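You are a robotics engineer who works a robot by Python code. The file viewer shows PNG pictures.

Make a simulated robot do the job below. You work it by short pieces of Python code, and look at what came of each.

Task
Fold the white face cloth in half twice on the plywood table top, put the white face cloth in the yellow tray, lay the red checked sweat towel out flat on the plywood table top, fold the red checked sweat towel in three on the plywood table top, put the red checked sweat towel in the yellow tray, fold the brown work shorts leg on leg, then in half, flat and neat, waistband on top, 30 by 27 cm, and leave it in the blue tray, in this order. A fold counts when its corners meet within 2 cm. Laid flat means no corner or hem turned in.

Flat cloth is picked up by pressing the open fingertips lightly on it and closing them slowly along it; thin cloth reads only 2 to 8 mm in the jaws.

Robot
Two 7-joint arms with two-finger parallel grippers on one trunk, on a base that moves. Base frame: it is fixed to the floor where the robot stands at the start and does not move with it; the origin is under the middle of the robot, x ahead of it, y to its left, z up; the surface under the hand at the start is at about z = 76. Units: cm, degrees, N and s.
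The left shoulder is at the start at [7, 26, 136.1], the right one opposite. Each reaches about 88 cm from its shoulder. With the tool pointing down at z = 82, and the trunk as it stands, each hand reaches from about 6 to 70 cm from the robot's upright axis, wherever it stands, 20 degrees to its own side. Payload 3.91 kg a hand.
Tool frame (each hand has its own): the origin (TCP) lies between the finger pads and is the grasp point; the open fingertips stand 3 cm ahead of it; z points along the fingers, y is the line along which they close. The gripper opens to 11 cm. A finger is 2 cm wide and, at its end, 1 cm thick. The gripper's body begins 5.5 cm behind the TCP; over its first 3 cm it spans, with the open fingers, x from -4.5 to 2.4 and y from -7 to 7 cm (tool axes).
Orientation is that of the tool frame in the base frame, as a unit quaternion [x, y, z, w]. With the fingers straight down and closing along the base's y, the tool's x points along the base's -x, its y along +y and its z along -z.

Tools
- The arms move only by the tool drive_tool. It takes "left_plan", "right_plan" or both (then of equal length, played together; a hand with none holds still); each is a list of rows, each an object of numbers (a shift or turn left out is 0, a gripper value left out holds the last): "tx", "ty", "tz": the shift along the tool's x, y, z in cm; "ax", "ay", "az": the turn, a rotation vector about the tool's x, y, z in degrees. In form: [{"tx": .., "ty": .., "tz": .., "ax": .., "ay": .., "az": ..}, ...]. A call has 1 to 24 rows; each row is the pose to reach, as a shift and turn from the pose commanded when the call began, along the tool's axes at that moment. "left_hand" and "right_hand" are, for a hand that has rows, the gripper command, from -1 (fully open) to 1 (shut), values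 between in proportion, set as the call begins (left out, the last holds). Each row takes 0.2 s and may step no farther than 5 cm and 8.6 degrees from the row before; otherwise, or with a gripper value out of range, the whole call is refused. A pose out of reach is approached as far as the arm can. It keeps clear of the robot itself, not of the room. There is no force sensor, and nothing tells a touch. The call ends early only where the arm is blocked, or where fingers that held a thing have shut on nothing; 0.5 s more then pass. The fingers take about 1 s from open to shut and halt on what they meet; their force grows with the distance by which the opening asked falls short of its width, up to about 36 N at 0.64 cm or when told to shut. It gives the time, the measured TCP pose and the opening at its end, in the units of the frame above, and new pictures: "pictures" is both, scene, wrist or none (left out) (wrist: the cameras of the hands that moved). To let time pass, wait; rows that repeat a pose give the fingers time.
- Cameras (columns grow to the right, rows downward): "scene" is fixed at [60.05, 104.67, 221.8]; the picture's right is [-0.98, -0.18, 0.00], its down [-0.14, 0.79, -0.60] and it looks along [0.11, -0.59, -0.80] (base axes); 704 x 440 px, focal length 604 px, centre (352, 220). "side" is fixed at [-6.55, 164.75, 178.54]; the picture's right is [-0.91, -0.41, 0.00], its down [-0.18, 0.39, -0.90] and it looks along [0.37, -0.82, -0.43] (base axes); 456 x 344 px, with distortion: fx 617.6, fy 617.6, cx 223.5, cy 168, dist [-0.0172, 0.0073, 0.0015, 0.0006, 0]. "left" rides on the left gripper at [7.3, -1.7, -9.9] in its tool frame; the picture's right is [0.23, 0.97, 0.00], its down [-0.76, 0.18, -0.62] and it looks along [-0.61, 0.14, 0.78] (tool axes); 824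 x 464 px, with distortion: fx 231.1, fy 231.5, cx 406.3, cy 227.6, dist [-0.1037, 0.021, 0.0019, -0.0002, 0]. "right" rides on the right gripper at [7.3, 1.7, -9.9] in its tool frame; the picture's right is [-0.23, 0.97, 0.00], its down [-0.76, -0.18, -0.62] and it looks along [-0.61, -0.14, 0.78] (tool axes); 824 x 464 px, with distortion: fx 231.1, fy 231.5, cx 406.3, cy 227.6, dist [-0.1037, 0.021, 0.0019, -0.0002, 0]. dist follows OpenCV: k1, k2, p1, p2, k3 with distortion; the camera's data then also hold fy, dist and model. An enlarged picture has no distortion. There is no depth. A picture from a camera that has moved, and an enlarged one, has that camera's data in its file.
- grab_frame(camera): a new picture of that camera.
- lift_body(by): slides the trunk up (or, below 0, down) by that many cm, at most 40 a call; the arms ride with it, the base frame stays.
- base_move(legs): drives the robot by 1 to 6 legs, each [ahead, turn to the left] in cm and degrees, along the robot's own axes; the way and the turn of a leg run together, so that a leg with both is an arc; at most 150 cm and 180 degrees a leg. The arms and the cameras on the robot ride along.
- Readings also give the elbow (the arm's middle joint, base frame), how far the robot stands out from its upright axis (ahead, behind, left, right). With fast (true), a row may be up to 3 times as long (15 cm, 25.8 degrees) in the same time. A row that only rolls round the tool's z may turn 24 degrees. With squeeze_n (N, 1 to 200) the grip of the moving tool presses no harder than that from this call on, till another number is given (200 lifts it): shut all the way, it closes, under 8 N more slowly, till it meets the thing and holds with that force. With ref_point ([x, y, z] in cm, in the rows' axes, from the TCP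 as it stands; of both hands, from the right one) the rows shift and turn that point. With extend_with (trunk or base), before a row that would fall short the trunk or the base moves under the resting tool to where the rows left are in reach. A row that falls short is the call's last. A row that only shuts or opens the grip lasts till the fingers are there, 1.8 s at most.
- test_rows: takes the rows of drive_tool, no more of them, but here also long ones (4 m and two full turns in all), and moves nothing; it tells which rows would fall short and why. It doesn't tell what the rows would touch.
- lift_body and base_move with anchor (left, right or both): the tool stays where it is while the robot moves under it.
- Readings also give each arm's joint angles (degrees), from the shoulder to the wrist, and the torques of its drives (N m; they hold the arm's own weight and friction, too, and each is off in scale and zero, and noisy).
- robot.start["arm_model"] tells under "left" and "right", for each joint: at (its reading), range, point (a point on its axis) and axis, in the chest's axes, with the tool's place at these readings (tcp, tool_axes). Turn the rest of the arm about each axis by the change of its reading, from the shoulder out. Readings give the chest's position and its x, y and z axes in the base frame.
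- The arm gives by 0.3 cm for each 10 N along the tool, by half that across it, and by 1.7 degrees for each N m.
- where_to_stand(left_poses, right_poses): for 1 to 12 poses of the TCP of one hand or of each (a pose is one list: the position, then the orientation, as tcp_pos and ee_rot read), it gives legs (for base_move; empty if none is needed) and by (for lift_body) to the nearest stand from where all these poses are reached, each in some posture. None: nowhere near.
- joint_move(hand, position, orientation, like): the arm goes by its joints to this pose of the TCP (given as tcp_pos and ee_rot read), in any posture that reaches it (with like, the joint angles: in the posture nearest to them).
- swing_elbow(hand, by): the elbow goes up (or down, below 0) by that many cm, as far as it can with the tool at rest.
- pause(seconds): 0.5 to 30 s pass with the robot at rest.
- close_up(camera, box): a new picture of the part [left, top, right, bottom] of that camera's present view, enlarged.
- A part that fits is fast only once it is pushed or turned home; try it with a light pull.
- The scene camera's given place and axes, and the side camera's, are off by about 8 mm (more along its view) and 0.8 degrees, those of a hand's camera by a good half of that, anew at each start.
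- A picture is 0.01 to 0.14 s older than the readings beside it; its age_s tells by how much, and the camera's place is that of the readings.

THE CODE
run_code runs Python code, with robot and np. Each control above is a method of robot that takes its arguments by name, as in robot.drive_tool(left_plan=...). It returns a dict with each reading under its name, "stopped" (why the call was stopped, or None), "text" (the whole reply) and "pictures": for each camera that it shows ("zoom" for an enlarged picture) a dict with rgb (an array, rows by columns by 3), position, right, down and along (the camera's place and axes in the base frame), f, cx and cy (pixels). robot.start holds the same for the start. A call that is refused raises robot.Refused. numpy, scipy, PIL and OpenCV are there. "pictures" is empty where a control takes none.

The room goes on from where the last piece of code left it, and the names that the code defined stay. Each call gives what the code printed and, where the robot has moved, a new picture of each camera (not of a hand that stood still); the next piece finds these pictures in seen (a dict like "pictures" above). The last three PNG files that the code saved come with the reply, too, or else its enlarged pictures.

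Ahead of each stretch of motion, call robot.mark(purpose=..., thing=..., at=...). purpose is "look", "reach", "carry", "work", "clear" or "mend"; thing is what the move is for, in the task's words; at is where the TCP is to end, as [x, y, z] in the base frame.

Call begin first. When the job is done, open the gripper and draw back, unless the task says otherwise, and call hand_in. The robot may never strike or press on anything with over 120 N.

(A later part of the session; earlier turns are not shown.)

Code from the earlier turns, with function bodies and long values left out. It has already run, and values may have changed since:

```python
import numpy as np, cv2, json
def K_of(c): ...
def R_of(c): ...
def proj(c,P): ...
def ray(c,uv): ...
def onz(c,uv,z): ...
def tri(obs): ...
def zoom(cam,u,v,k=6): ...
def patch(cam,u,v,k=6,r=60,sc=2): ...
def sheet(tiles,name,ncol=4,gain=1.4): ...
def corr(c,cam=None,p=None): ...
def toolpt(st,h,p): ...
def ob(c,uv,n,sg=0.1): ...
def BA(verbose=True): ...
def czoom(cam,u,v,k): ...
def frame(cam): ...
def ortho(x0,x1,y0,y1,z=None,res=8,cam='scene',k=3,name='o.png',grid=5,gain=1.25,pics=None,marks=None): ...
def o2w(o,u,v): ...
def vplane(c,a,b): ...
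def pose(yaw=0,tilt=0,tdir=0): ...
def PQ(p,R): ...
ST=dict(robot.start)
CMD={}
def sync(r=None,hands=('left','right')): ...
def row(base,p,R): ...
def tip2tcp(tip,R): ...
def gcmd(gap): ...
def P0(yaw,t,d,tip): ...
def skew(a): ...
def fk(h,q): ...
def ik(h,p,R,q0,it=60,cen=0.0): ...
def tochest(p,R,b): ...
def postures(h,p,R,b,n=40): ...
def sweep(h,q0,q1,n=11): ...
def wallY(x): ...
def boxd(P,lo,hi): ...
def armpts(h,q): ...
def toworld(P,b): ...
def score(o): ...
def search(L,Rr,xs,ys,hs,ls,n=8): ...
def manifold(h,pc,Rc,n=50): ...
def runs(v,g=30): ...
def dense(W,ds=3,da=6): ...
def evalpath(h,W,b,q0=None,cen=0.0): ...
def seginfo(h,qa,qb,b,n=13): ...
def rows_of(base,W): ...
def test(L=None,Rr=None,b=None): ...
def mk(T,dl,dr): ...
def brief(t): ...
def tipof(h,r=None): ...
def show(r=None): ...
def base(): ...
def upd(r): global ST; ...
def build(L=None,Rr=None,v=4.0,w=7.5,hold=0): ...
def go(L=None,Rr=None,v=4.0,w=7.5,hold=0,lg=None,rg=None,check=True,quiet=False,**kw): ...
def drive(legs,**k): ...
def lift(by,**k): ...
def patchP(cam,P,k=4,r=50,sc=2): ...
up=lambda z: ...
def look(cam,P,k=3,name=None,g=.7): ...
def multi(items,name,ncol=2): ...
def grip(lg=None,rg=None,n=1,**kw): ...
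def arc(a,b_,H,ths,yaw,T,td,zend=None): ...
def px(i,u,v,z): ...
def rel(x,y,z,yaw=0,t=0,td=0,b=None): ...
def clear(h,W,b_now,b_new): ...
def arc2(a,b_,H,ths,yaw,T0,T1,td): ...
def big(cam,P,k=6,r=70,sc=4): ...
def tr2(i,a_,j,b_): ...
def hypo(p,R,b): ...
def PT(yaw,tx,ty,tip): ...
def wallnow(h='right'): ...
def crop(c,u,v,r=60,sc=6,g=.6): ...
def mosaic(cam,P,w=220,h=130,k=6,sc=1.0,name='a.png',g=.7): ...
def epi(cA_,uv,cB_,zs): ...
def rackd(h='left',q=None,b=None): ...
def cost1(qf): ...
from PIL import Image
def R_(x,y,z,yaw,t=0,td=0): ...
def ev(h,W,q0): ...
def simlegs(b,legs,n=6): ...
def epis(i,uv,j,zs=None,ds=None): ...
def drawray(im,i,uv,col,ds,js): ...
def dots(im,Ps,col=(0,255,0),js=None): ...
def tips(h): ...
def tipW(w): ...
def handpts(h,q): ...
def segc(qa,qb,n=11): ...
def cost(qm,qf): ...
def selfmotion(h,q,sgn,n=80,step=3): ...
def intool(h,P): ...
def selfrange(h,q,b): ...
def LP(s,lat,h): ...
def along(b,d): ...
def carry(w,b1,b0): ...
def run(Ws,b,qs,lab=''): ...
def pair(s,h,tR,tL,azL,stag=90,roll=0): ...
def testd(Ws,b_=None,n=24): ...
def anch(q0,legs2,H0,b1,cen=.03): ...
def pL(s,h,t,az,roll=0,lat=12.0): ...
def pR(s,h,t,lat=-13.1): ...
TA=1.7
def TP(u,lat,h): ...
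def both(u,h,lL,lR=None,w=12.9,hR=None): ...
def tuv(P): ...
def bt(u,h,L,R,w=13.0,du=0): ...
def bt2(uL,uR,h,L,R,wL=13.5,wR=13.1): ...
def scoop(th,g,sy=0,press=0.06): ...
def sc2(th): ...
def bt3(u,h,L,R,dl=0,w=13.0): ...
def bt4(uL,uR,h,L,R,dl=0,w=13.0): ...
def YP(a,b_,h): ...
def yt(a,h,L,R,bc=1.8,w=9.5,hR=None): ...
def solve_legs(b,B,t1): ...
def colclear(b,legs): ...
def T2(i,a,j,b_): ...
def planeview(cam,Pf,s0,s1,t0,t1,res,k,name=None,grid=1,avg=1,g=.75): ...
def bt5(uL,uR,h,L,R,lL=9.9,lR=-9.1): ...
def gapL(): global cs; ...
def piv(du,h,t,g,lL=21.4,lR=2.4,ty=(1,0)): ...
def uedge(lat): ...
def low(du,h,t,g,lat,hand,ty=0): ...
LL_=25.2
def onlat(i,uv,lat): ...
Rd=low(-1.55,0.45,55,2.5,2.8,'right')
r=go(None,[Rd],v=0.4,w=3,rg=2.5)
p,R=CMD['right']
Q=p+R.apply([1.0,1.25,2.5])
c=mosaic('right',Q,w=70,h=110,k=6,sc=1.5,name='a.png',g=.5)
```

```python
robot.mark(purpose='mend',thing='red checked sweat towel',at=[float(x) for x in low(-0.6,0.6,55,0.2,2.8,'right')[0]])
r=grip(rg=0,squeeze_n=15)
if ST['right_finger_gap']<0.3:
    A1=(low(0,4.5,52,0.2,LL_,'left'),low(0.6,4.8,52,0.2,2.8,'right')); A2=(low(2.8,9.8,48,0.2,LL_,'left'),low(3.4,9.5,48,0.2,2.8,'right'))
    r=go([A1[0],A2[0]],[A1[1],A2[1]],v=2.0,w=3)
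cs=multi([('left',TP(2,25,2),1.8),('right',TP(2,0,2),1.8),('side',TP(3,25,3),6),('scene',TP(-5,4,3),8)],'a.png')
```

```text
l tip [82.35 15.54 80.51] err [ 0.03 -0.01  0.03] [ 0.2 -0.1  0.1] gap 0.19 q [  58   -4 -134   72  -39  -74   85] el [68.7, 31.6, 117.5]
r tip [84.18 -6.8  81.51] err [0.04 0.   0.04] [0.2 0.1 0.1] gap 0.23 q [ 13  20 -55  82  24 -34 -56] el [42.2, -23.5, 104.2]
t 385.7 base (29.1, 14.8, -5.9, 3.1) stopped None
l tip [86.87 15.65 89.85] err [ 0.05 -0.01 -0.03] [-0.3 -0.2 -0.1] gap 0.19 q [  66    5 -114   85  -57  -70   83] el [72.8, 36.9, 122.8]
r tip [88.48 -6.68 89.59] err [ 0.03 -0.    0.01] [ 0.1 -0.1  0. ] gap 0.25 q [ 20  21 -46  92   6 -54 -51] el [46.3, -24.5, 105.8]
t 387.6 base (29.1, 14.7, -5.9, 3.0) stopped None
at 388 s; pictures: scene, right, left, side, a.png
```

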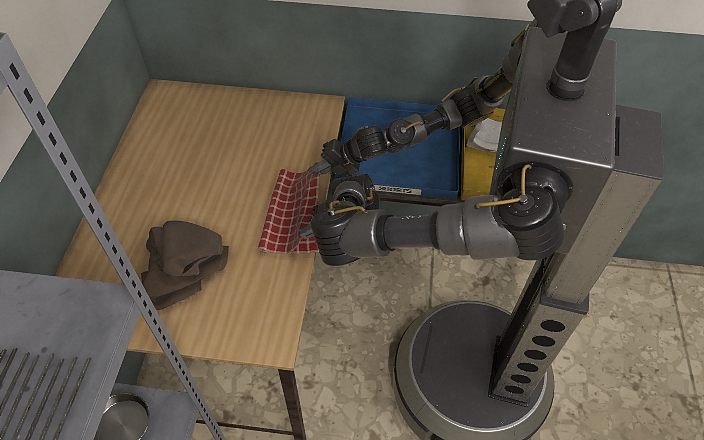

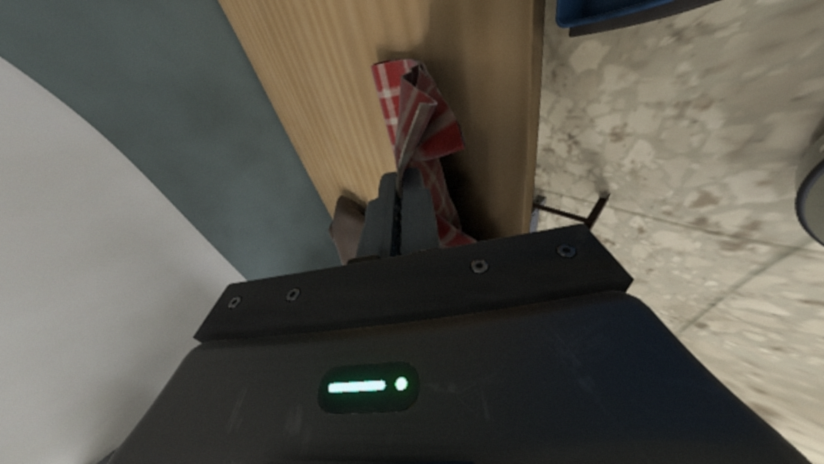

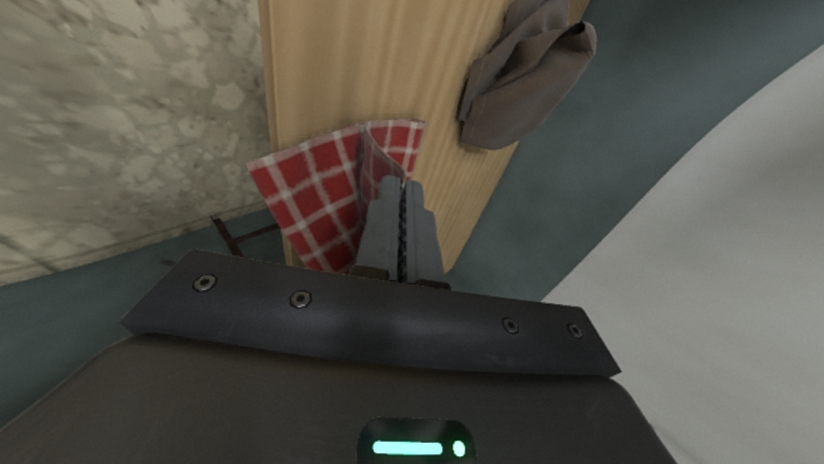

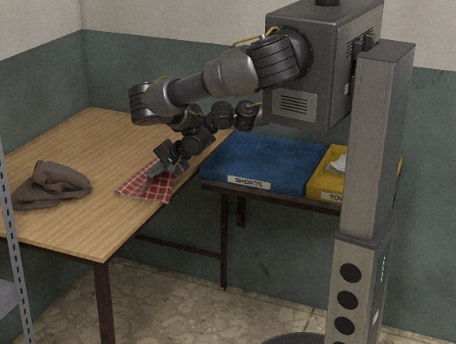

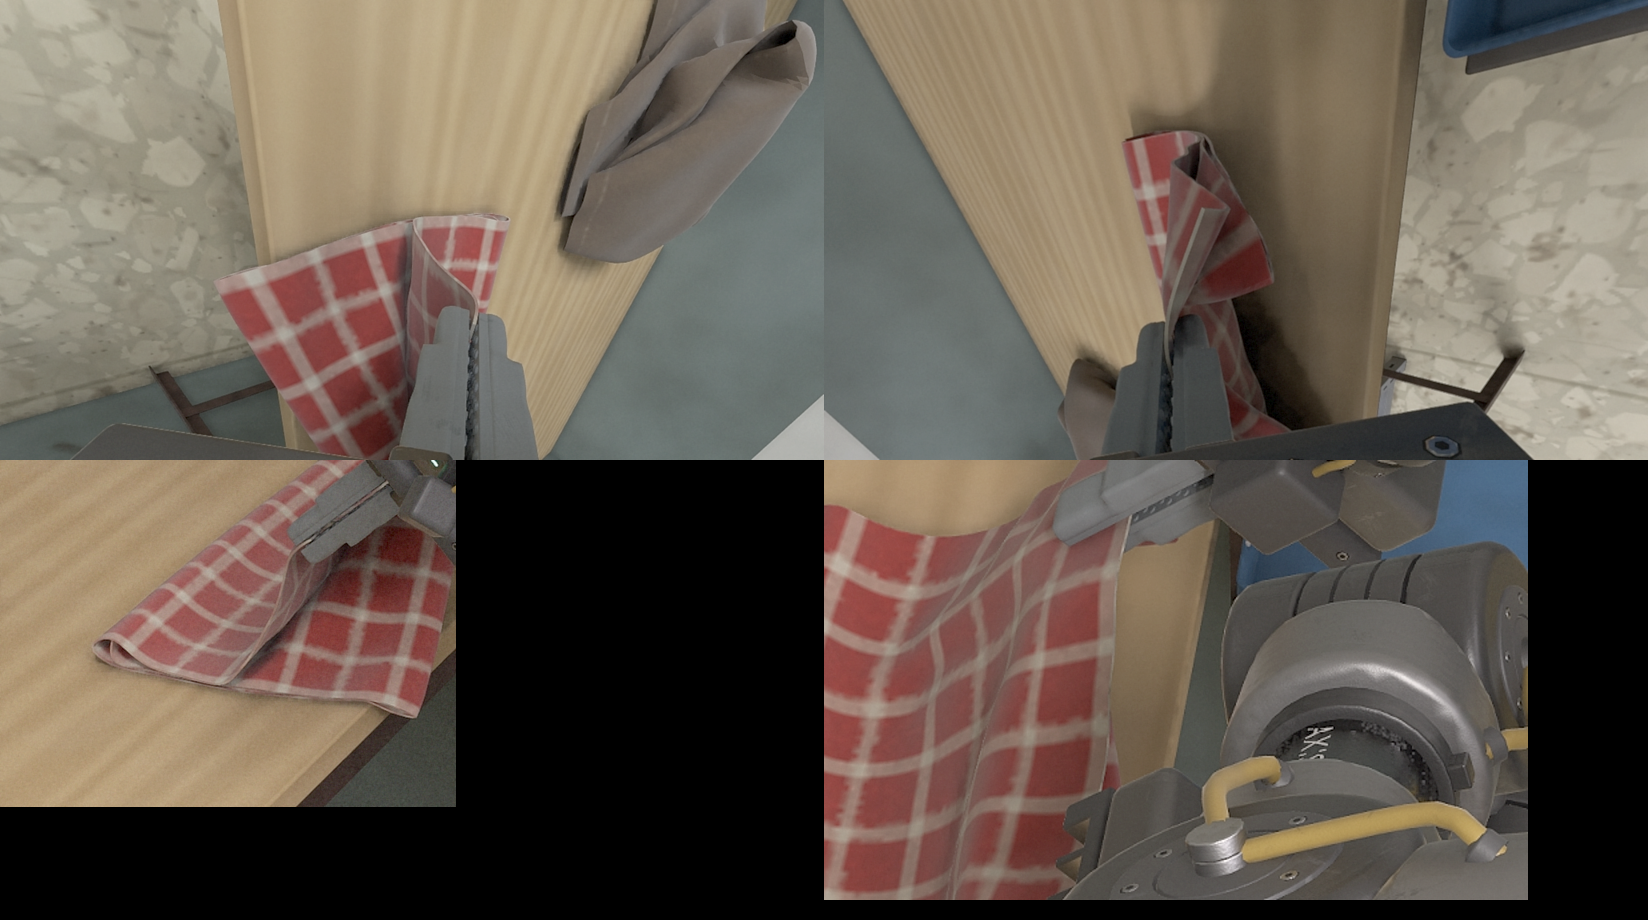

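```python
for lab,a in [('crease L',(0,(215,279),2,(416,718))),('crease2 L',(0,(510,217),2,(93,647)))]:
    P,e=tr2(*a); t=tuv(P); print(lab,np.round(t,2),round(t[0]-uedge(t[1]),2),e)
print(np.round(tuv(px(1,1123,142,80.6)),2))
p,R=CMD['right']; Q=p+R.apply([1.0,0,2.5])
c=mosaic('right',Q+[1,-2,-1],w=130,h=150,k=6,sc=1.1,name='a.png',g=.5)
c2=mosaic('scene',TP(3,8,3),w=90,h=100,k=6,sc=1.6,name='b.png')
```

```text
crease L [-7.37 23.3  -0.81] -2.2 0.08
crease2 L [10.89 26.34  1.26] 16.11 0.13
[11.75 -3.69  0.6 ]
at 388 s; pictures: a.png, b.png
```

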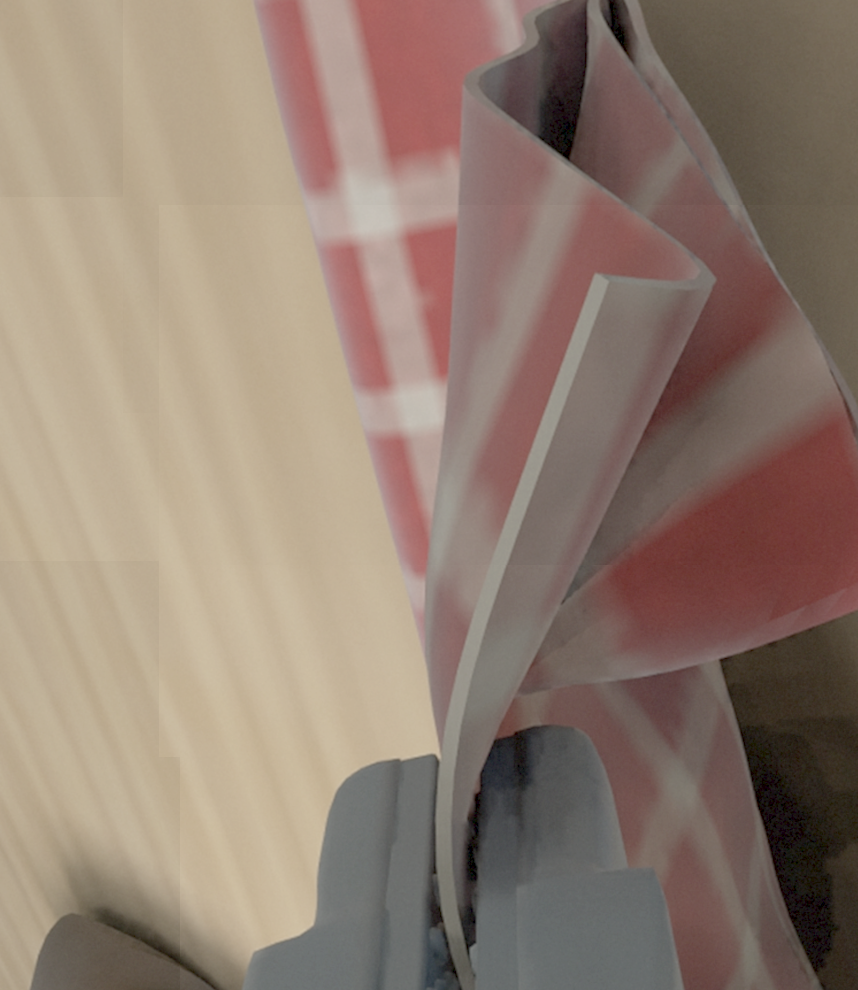

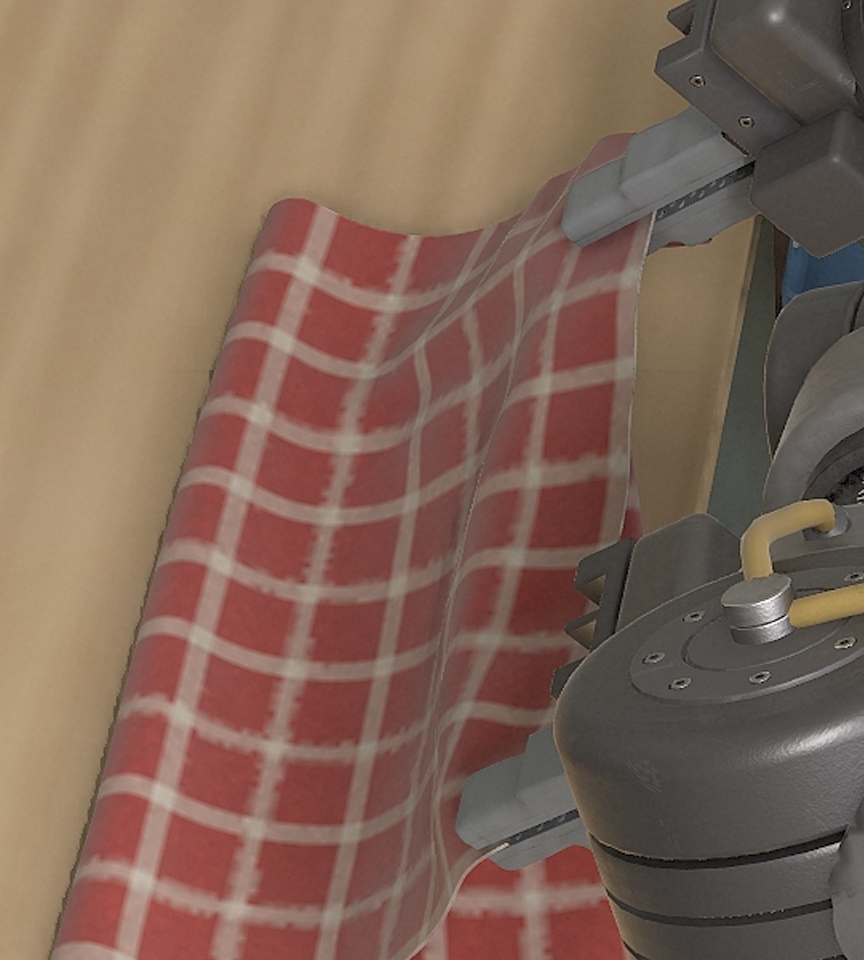

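```python
B1=(low(1.0,8.8,48,0.2,LL_,'left'),low(0.2,7.6,50,0.2,2.8,'right'))
B2=(low(-0.4,7.0,50,0.2,LL_+0.3,'left'),low(-2.0,4.5,55,0.2,3.0,'right'))
B3=(low(-1.3,5.5,50,0.2,LL_+0.5,'left'),low(-2.8,0.9,60,0.2,3.3,'right'))
r=go([B1[0],B2[0],B3[0]],[B1[1],B2[1],B3[1]],v=1.8,w=3)
cs=multi([('left',TP(0,24,1),1.8),('right',TP(-2,0,1),1.8),('side',TP(0,25,2),6),('scene',TP(0,8,1),6)],'a.png')
```

```text
l tip [82.72 16.07 85.56] err [ 0.03  0.02 -0.  ] [-0.1  0.2 -0.1] gap 0.19 q [  62    3 -120   84  -53  -75   86] el [71.0, 35.6, 119.8]
r tip [82.14 -6.38 81.  ] err [-0.06 -0.02  0.01] [0.1 0.1 0.1] gap 0.25 q [ 10  20 -58  81  32 -27 -58] el [40.3, -23.2, 103.6]
t 389.7 base (29.0, 14.8, -5.9, 3.0) stopped None
at 390 s; pictures: scene, right, left, side, a.png
```

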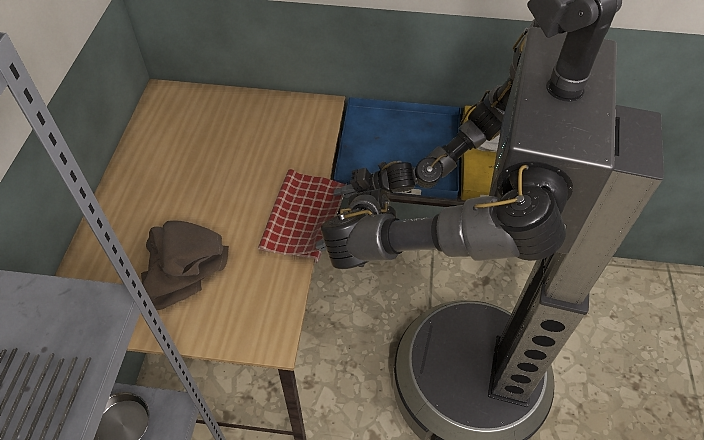

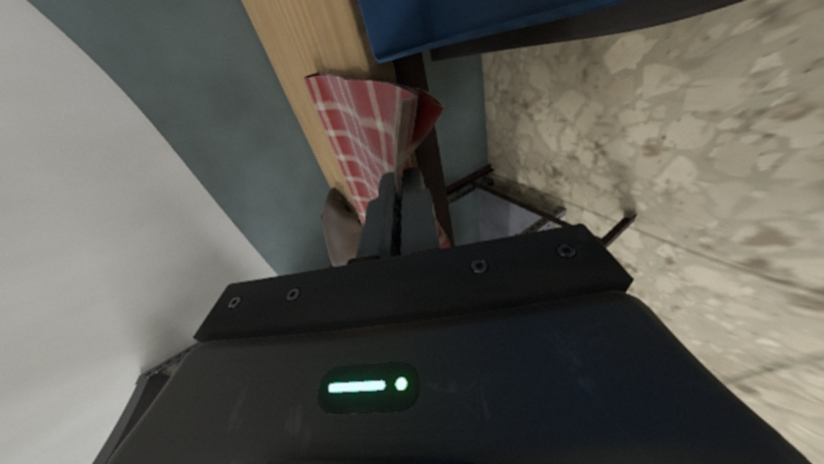

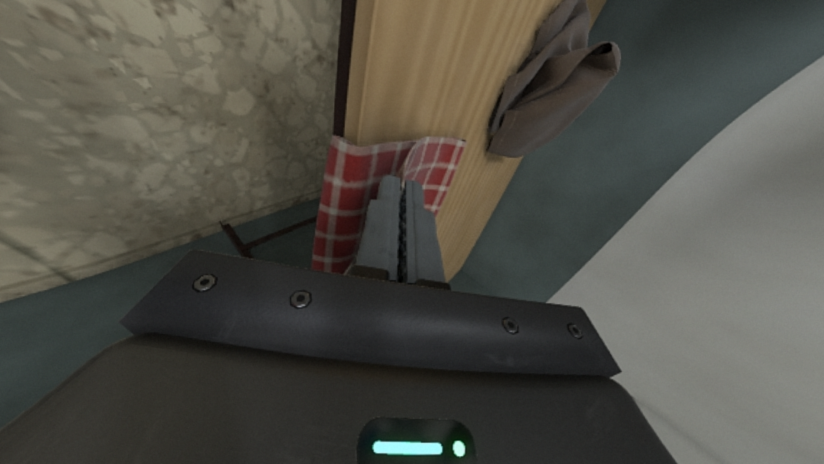

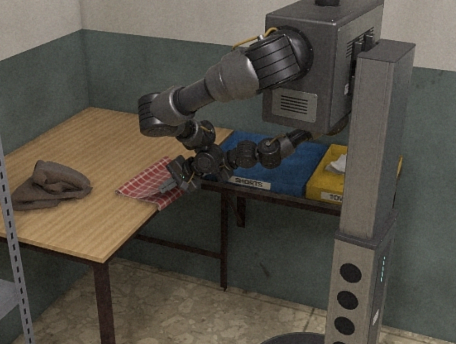

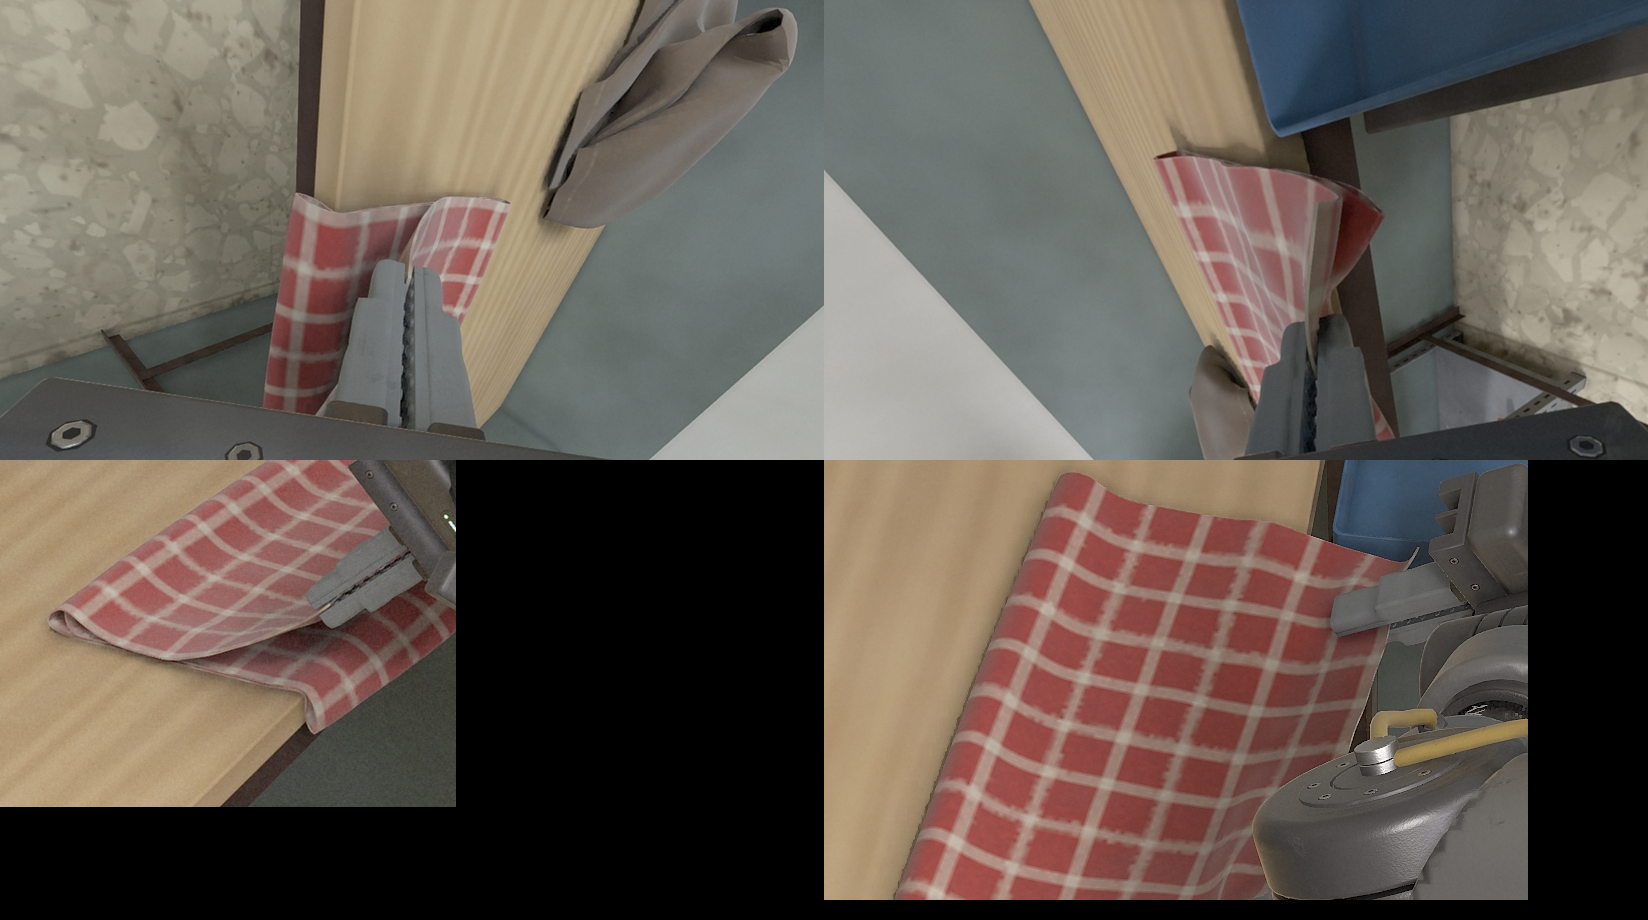

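```python
for lab,a in [('crease L',(0,(297,193),2,(313,733))),('crease2 L',(0,(511,204),2,(48,622))),('crease2 R',(1,(1154,158),3,(1060,478))),('top R',(1,(1317,194),3,(1417,549)))]:
    P,e=tr2(*a); t=tuv(P); print(lab,np.round(t,2),round(t[0]-uedge(t[1]),2),e)
for z in(78.5,79,79.5): 
    t=tuv(px(1,1384,212,z)); print(np.round(t,2),round(t[0]-uedge(t[1]),2))
cs=multi([('left',TP(-6,26,-1),4),('side',TP(-6,26,-1),14),('scene',TP(-8,3,1),14),('side',TP(10,26,0.5),14),('right',TP(-8,0,0),4),('side',TP(-8,10,-1),8)],'a.png')
```

```text
crease L [-5.74 26.37 -2.17] -0.52 0.01
crease2 L [11.   25.72  1.07] 16.21 0.34
crease2 R [ 8.19 -3.91  1.55] 12.93 0.15
top R [-10.61  -2.07   1.19] -5.84 0.13
[-9.39 -0.86 -1.5 ] -4.6
[-10.07  -1.04  -1.  ] -5.29
[-10.75  -1.22  -0.5 ] -5.97
at 390 s; pictures: a.png
```

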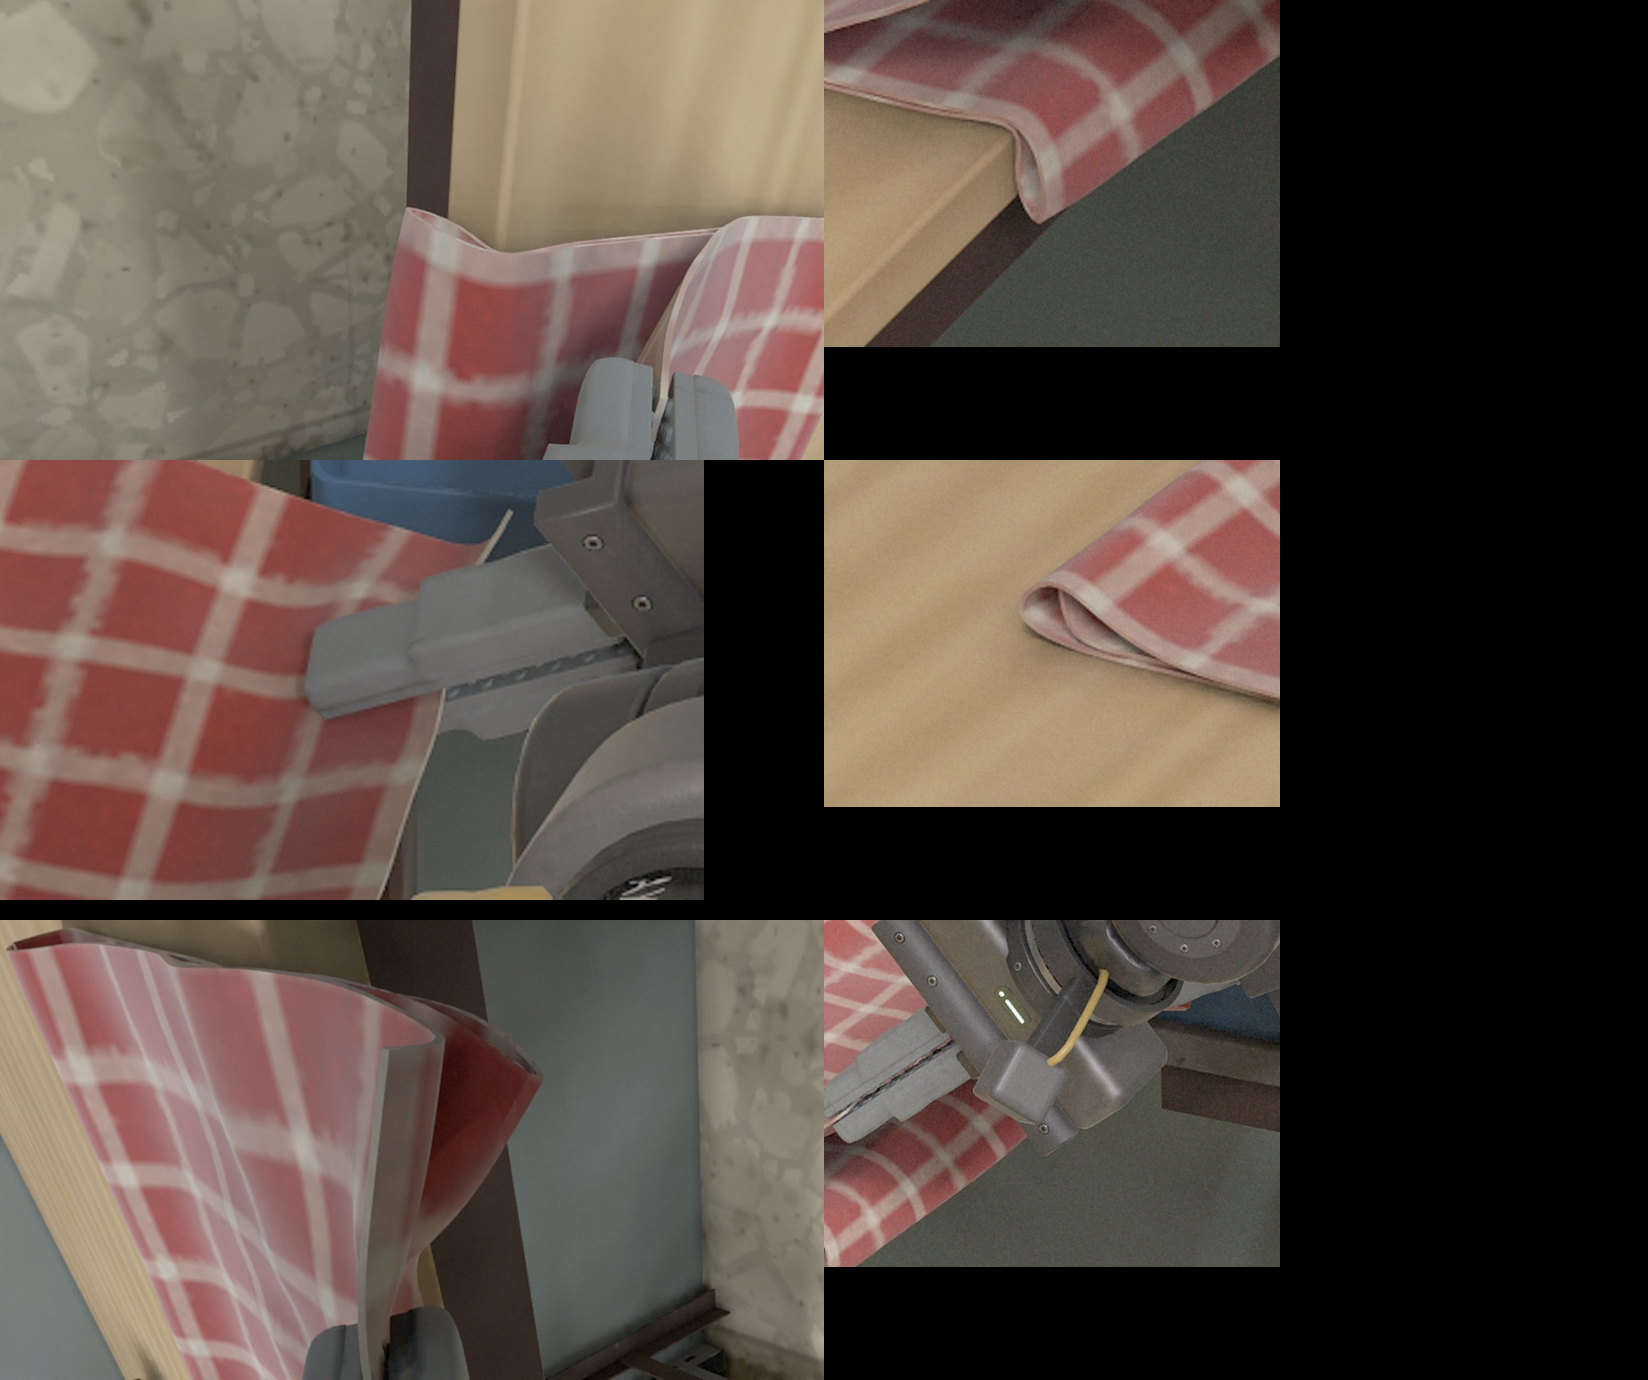

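```python
Re=low(-3.35,0.55,60,1.2,3.3,'right')
r=go(None,[Re],v=0.3,w=3,rg=1.2,quiet=True)
r=grip(rg=0,squeeze_n=15)
cs=multi([('right',TP(-8,0,0),3),('scene',TP(-8,3,1),14)],'a.png')
```

```text
l tip [82.74 16.07 85.56] err [ 0.05  0.02 -0.  ] [-0.1  0.2 -0.1] gap 0.19 q [  62    3 -120   84  -53  -75   86] el [71.0, 35.6, 119.8]
r tip [81.95 -6.35 81.12] err [0.05 0.02 0.06] [0.1 0.3 0. ] gap 0.25 q [ 10  20 -58  82  32 -27 -58] el [40.2, -23.3, 103.6]
t 392.0 base (29.1, 14.8, -5.9, 3.0) stopped None
at 392 s; pictures: scene, side, a.png
```

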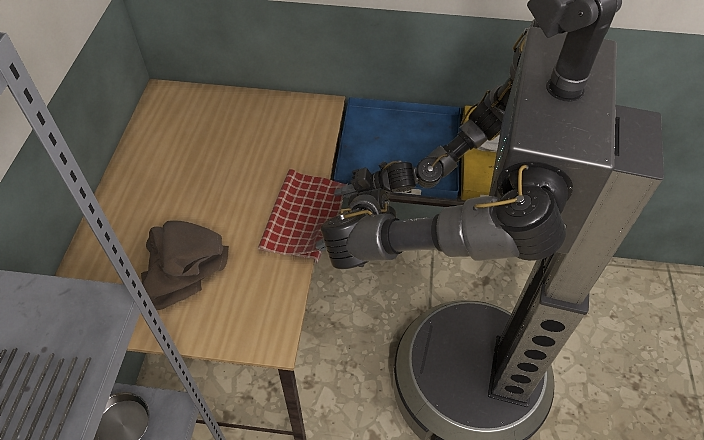

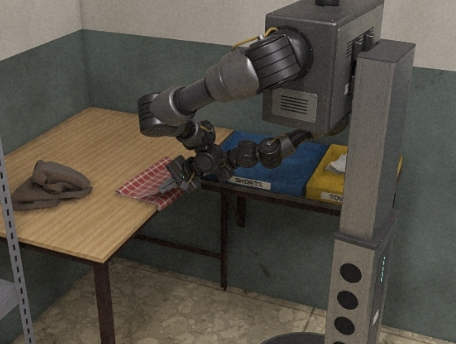

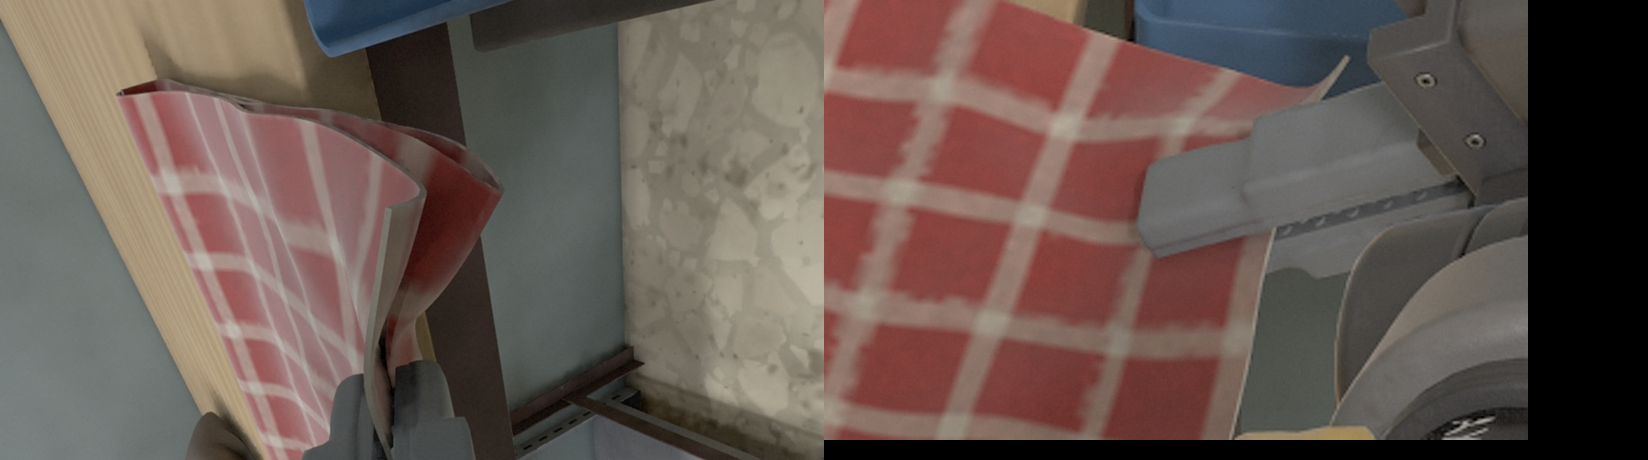

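```python
Re=low(-4.2,1.1,60,1.8,3.3,'right')
r=go(None,[Re],v=0.4,w=3,rg=1.8,hold=1)
cs=multi([('right',TP(-8,0,0),3),('scene',TP(-8,3,1),14)],'a.png')
```

```text
l tip [82.74 16.07 85.56] err [ 0.05  0.02 -0.  ] [-0.1  0.2 -0.1] gap 0.19 q [  62    3 -120   84  -53  -75   86] el [71.0, 35.6, 119.8]
r tip [81.24 -6.38 81.87] err [0.04 0.01 0.  ] [0.1 0.3 0. ] gap 1.76 q [  9  21 -58  84  33 -29 -59] el [39.5, -23.8, 103.6]
t 393.0 base (29.1, 14.8, -5.9, 3.0) stopped None
at 394 s; pictures: scene, right, side, a.png
```

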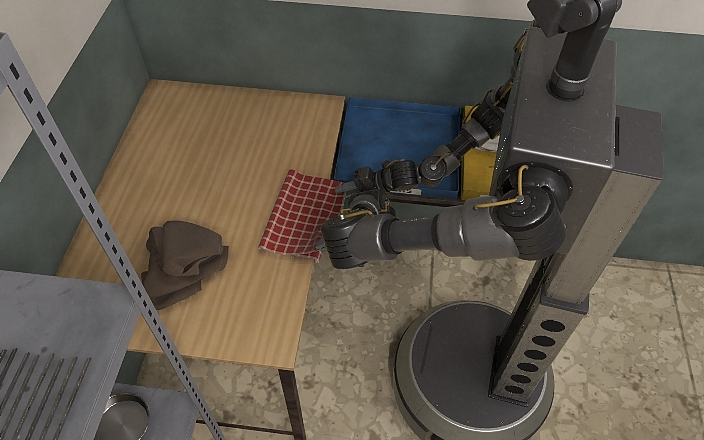

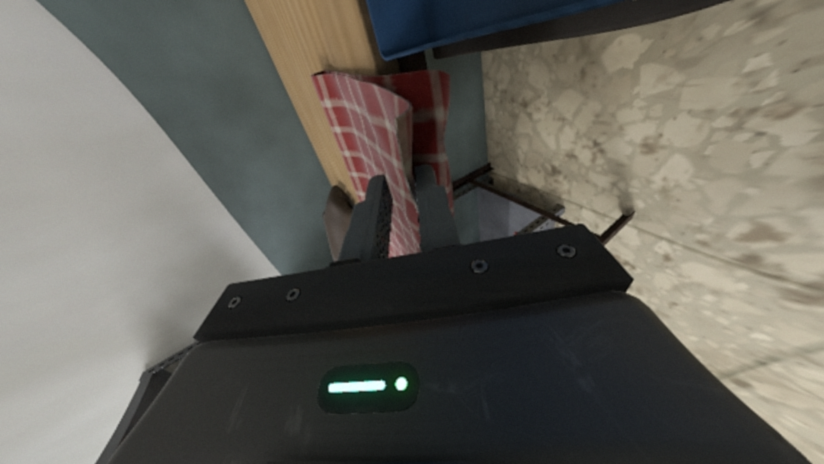

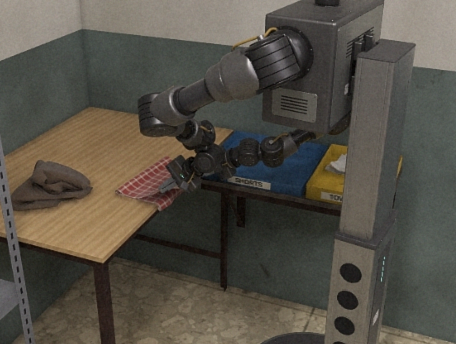

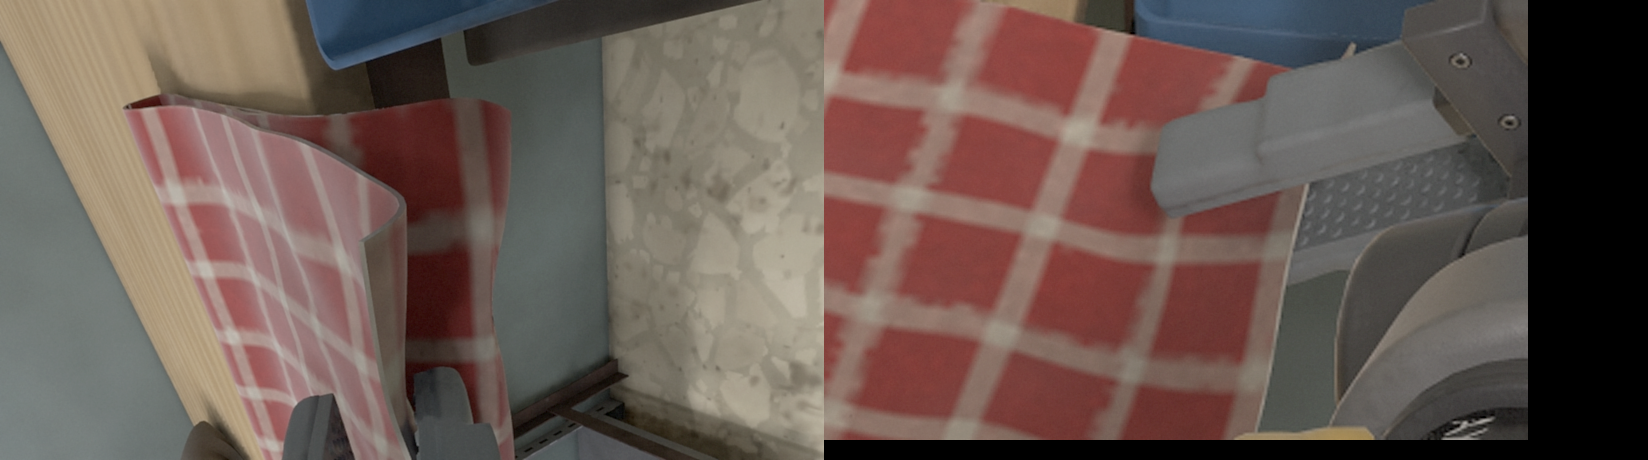

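```python
r=grip(rg=0,squeeze_n=15)
C1=low(-1.6,2.5,55,0.2,25.2,'left'); C2=low(-1.8,0.6,58,0.2,25.2,'left')
r=go([C1,C2],None,v=1.3,w=3)
cs=multi([('left',TP(-4,25,0),2.5),('side',TP(-5,26,0),14),('side',TP(10,26,0.5),14),('scene',TP(0,12,1),6)],'a.png')
```

```text
l tip [82.75 16.07 85.55] err [ 0.06  0.02 -0.01] [-0.1  0.2 -0.1] gap 0.19 q [  62    3 -120   84  -53  -75   86] el [71.0, 35.6, 119.8]
r tip [81.27 -6.4  81.86] err [ 0.06 -0.02 -0.03] [ 0.2 -0.2  0.1] gap 0.21 q [  9  21 -58  84  33 -28 -59] el [39.5, -23.7, 103.6]
t 395.6 base (29.1, 14.8, -5.9, 3.0) stopped None
l tip [82.27 15.52 80.61] err [ 0.07 -0.03 -0.06] [-0.   0.3  0. ] gap 0.19 q [  57   -6 -135   71  -39  -77   87] el [68.2, 31.1, 117.0]
r tip [81.26 -6.41 81.87] err [ 0.05 -0.03 -0.02] [ 0.2 -0.2  0.1] gap 0.21 q [  9  21 -58  84  33 -28 -59] el [39.5, -23.7, 103.6]
t 397.0 base (29.1, 14.7, -5.9, 3.0) stopped None
at 397 s; pictures: scene, right, left, side, a.png
```

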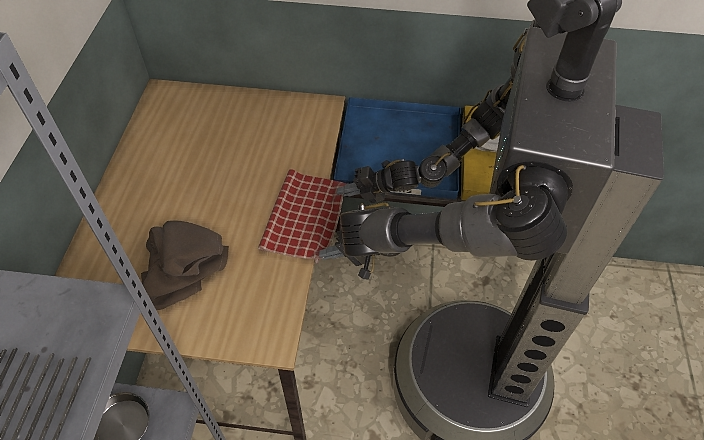

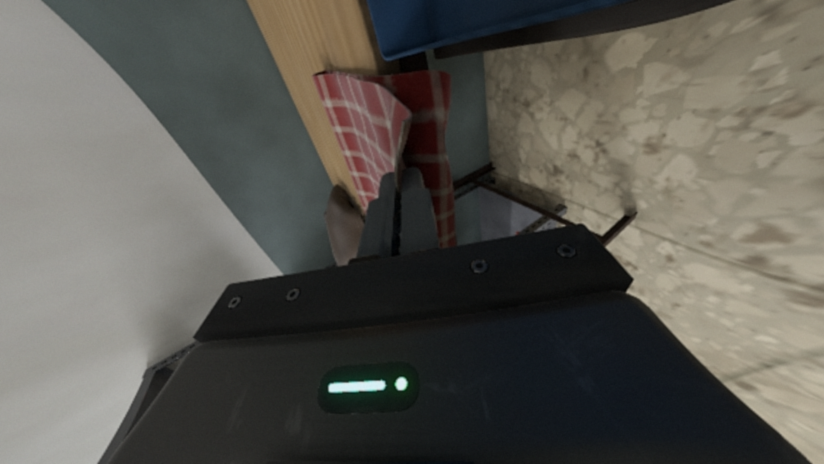

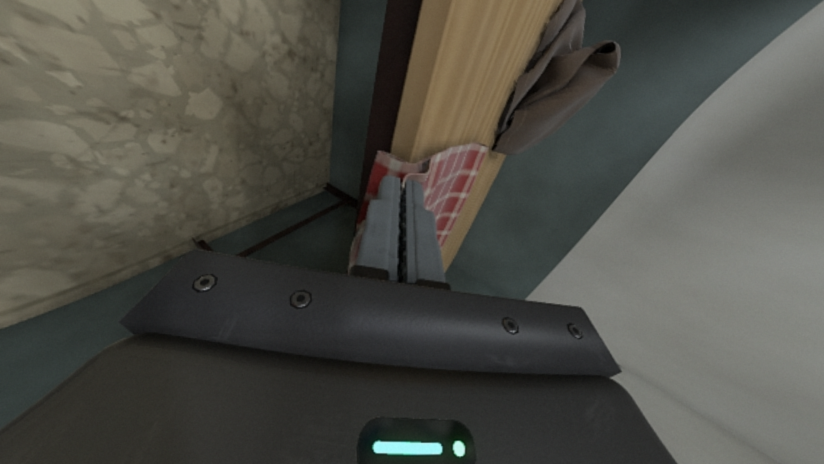

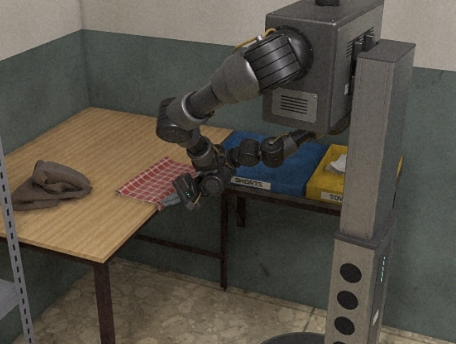

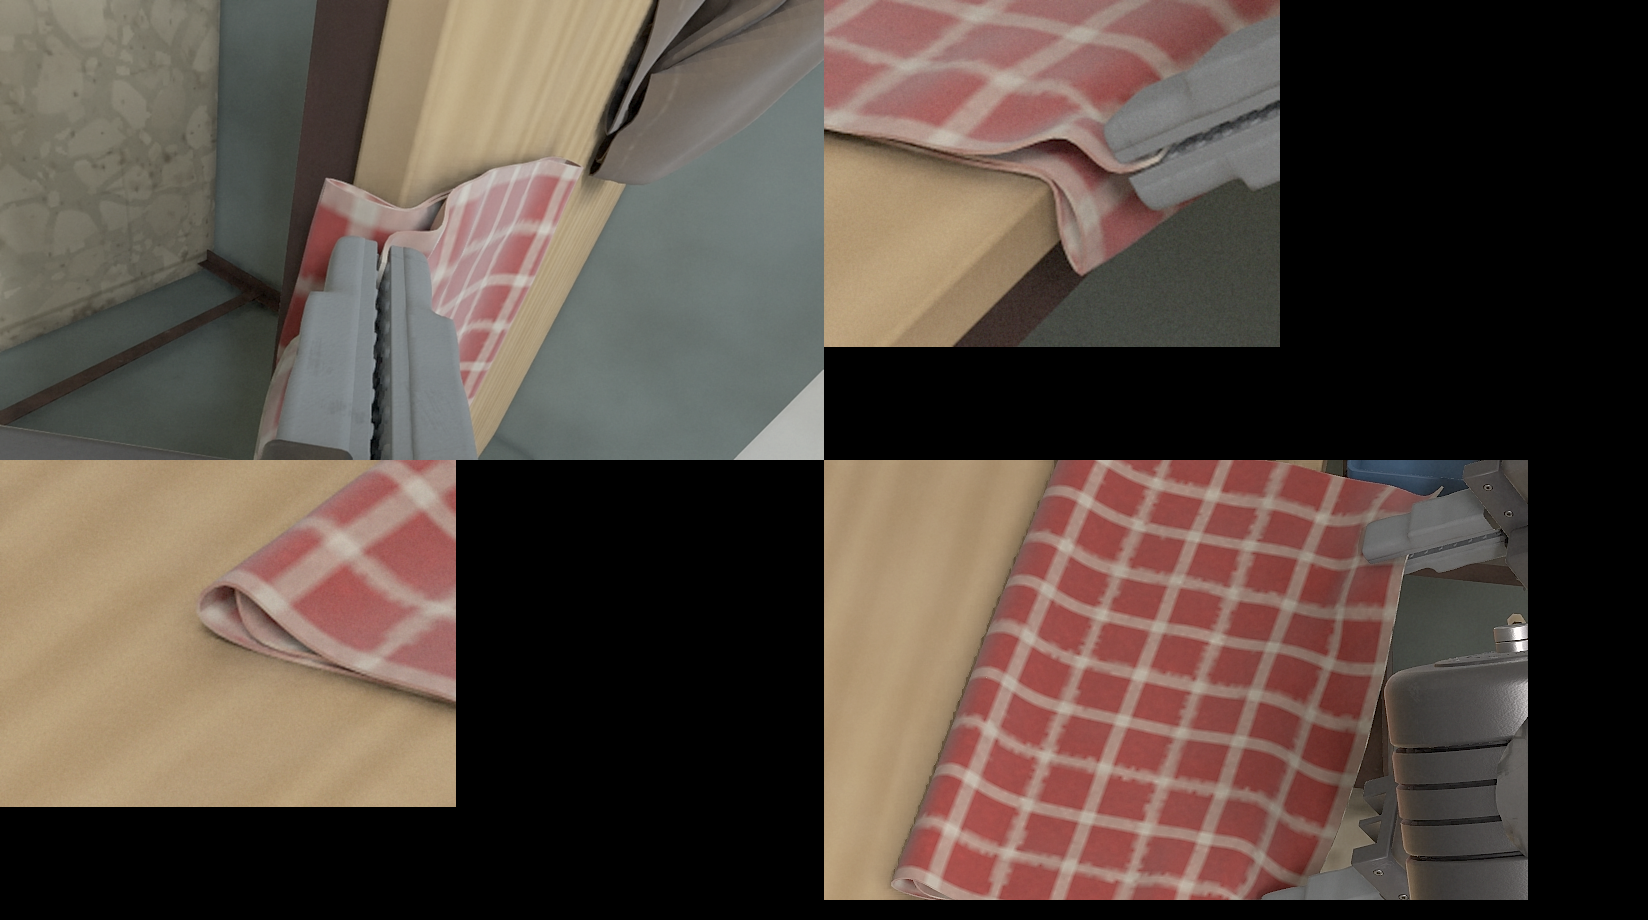

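```python
P,e=tr2(0,(327,180),1,(1081,275)); t=tuv(P); print('crease',np.round(t,2),round(t[0]-uedge(t[1]),2),e)
for uv in[(945,138)]: t=tuv(px(1,*uv,80.4)); print('stripe6.1',np.round(t,2),round(t[0]-uedge(t[1]),2))
a=planeview('side',lambda s,t:TP(s+uedge(26),26.3,t),18,-5,-3,3,60,6,avg=3)
b_=planeview('scene',lambda s,t:TP(s+uedge(-3),t,0.4),18,-8,-7,4,52,6,avg=2)
Image.fromarray(np.vstack([a[:,:1352],b_[::-1]])).save('a.png')
```

```text
crease [-6.   26.64 -2.09] -0.77 0.04
stripe6.1 [-2.3  26.13  0.4 ] 2.92
at 397 s; pictures: a.png
```

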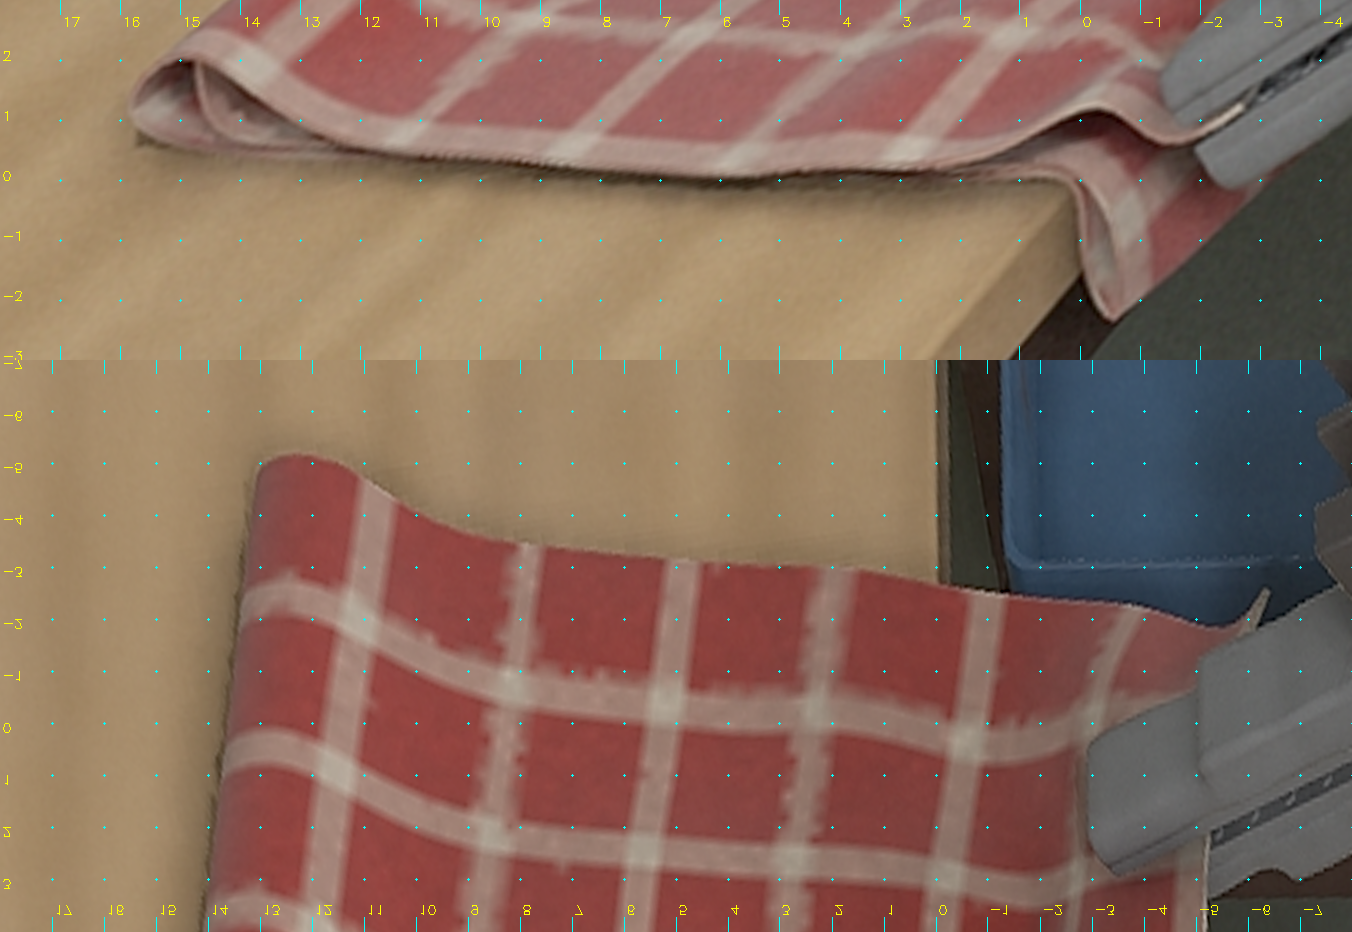

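```python
def tipat(du,lat,h,tx,ty,hand): return PT((270 if hand=='left' else 90)+TA,tx,ty,TP(uedge(lat)+du,lat,h))
D1=low(-4.3,0.6,58,2.5,25.2,'left'); D2=tipat(-3.5,23,5.5,-45,5,'left'); D3=tipat(5,9,5.5,-22,12,'left'); D4=tipat(7.0,5.5,1.6,-20,8,'left')
print(test([D1,D2,D3,D4],None))
o=evalpath('left',[CMD['left'],D1,D2,D3,D4,tipat(11,7,0.5,-20,8,'left')],base(),q0=ST['left_joint angles'],cen=.03); print(score(o),o[-1]['q'].round())
```

```text
left hand would fall short: row 4 (row 4: the arm would meet the robot's body; short by 4.2 cm and 3.0 degrees; the last pose is in reach with the trunk moved by -20.0 cm; with extend_with the robot looks for a place from which the rows are in reach)
(8.8, 0, 51, 10) [ 44. -20. -32.  22.   1. -48. -44.]
at 397 s; pictures: scene, side
```

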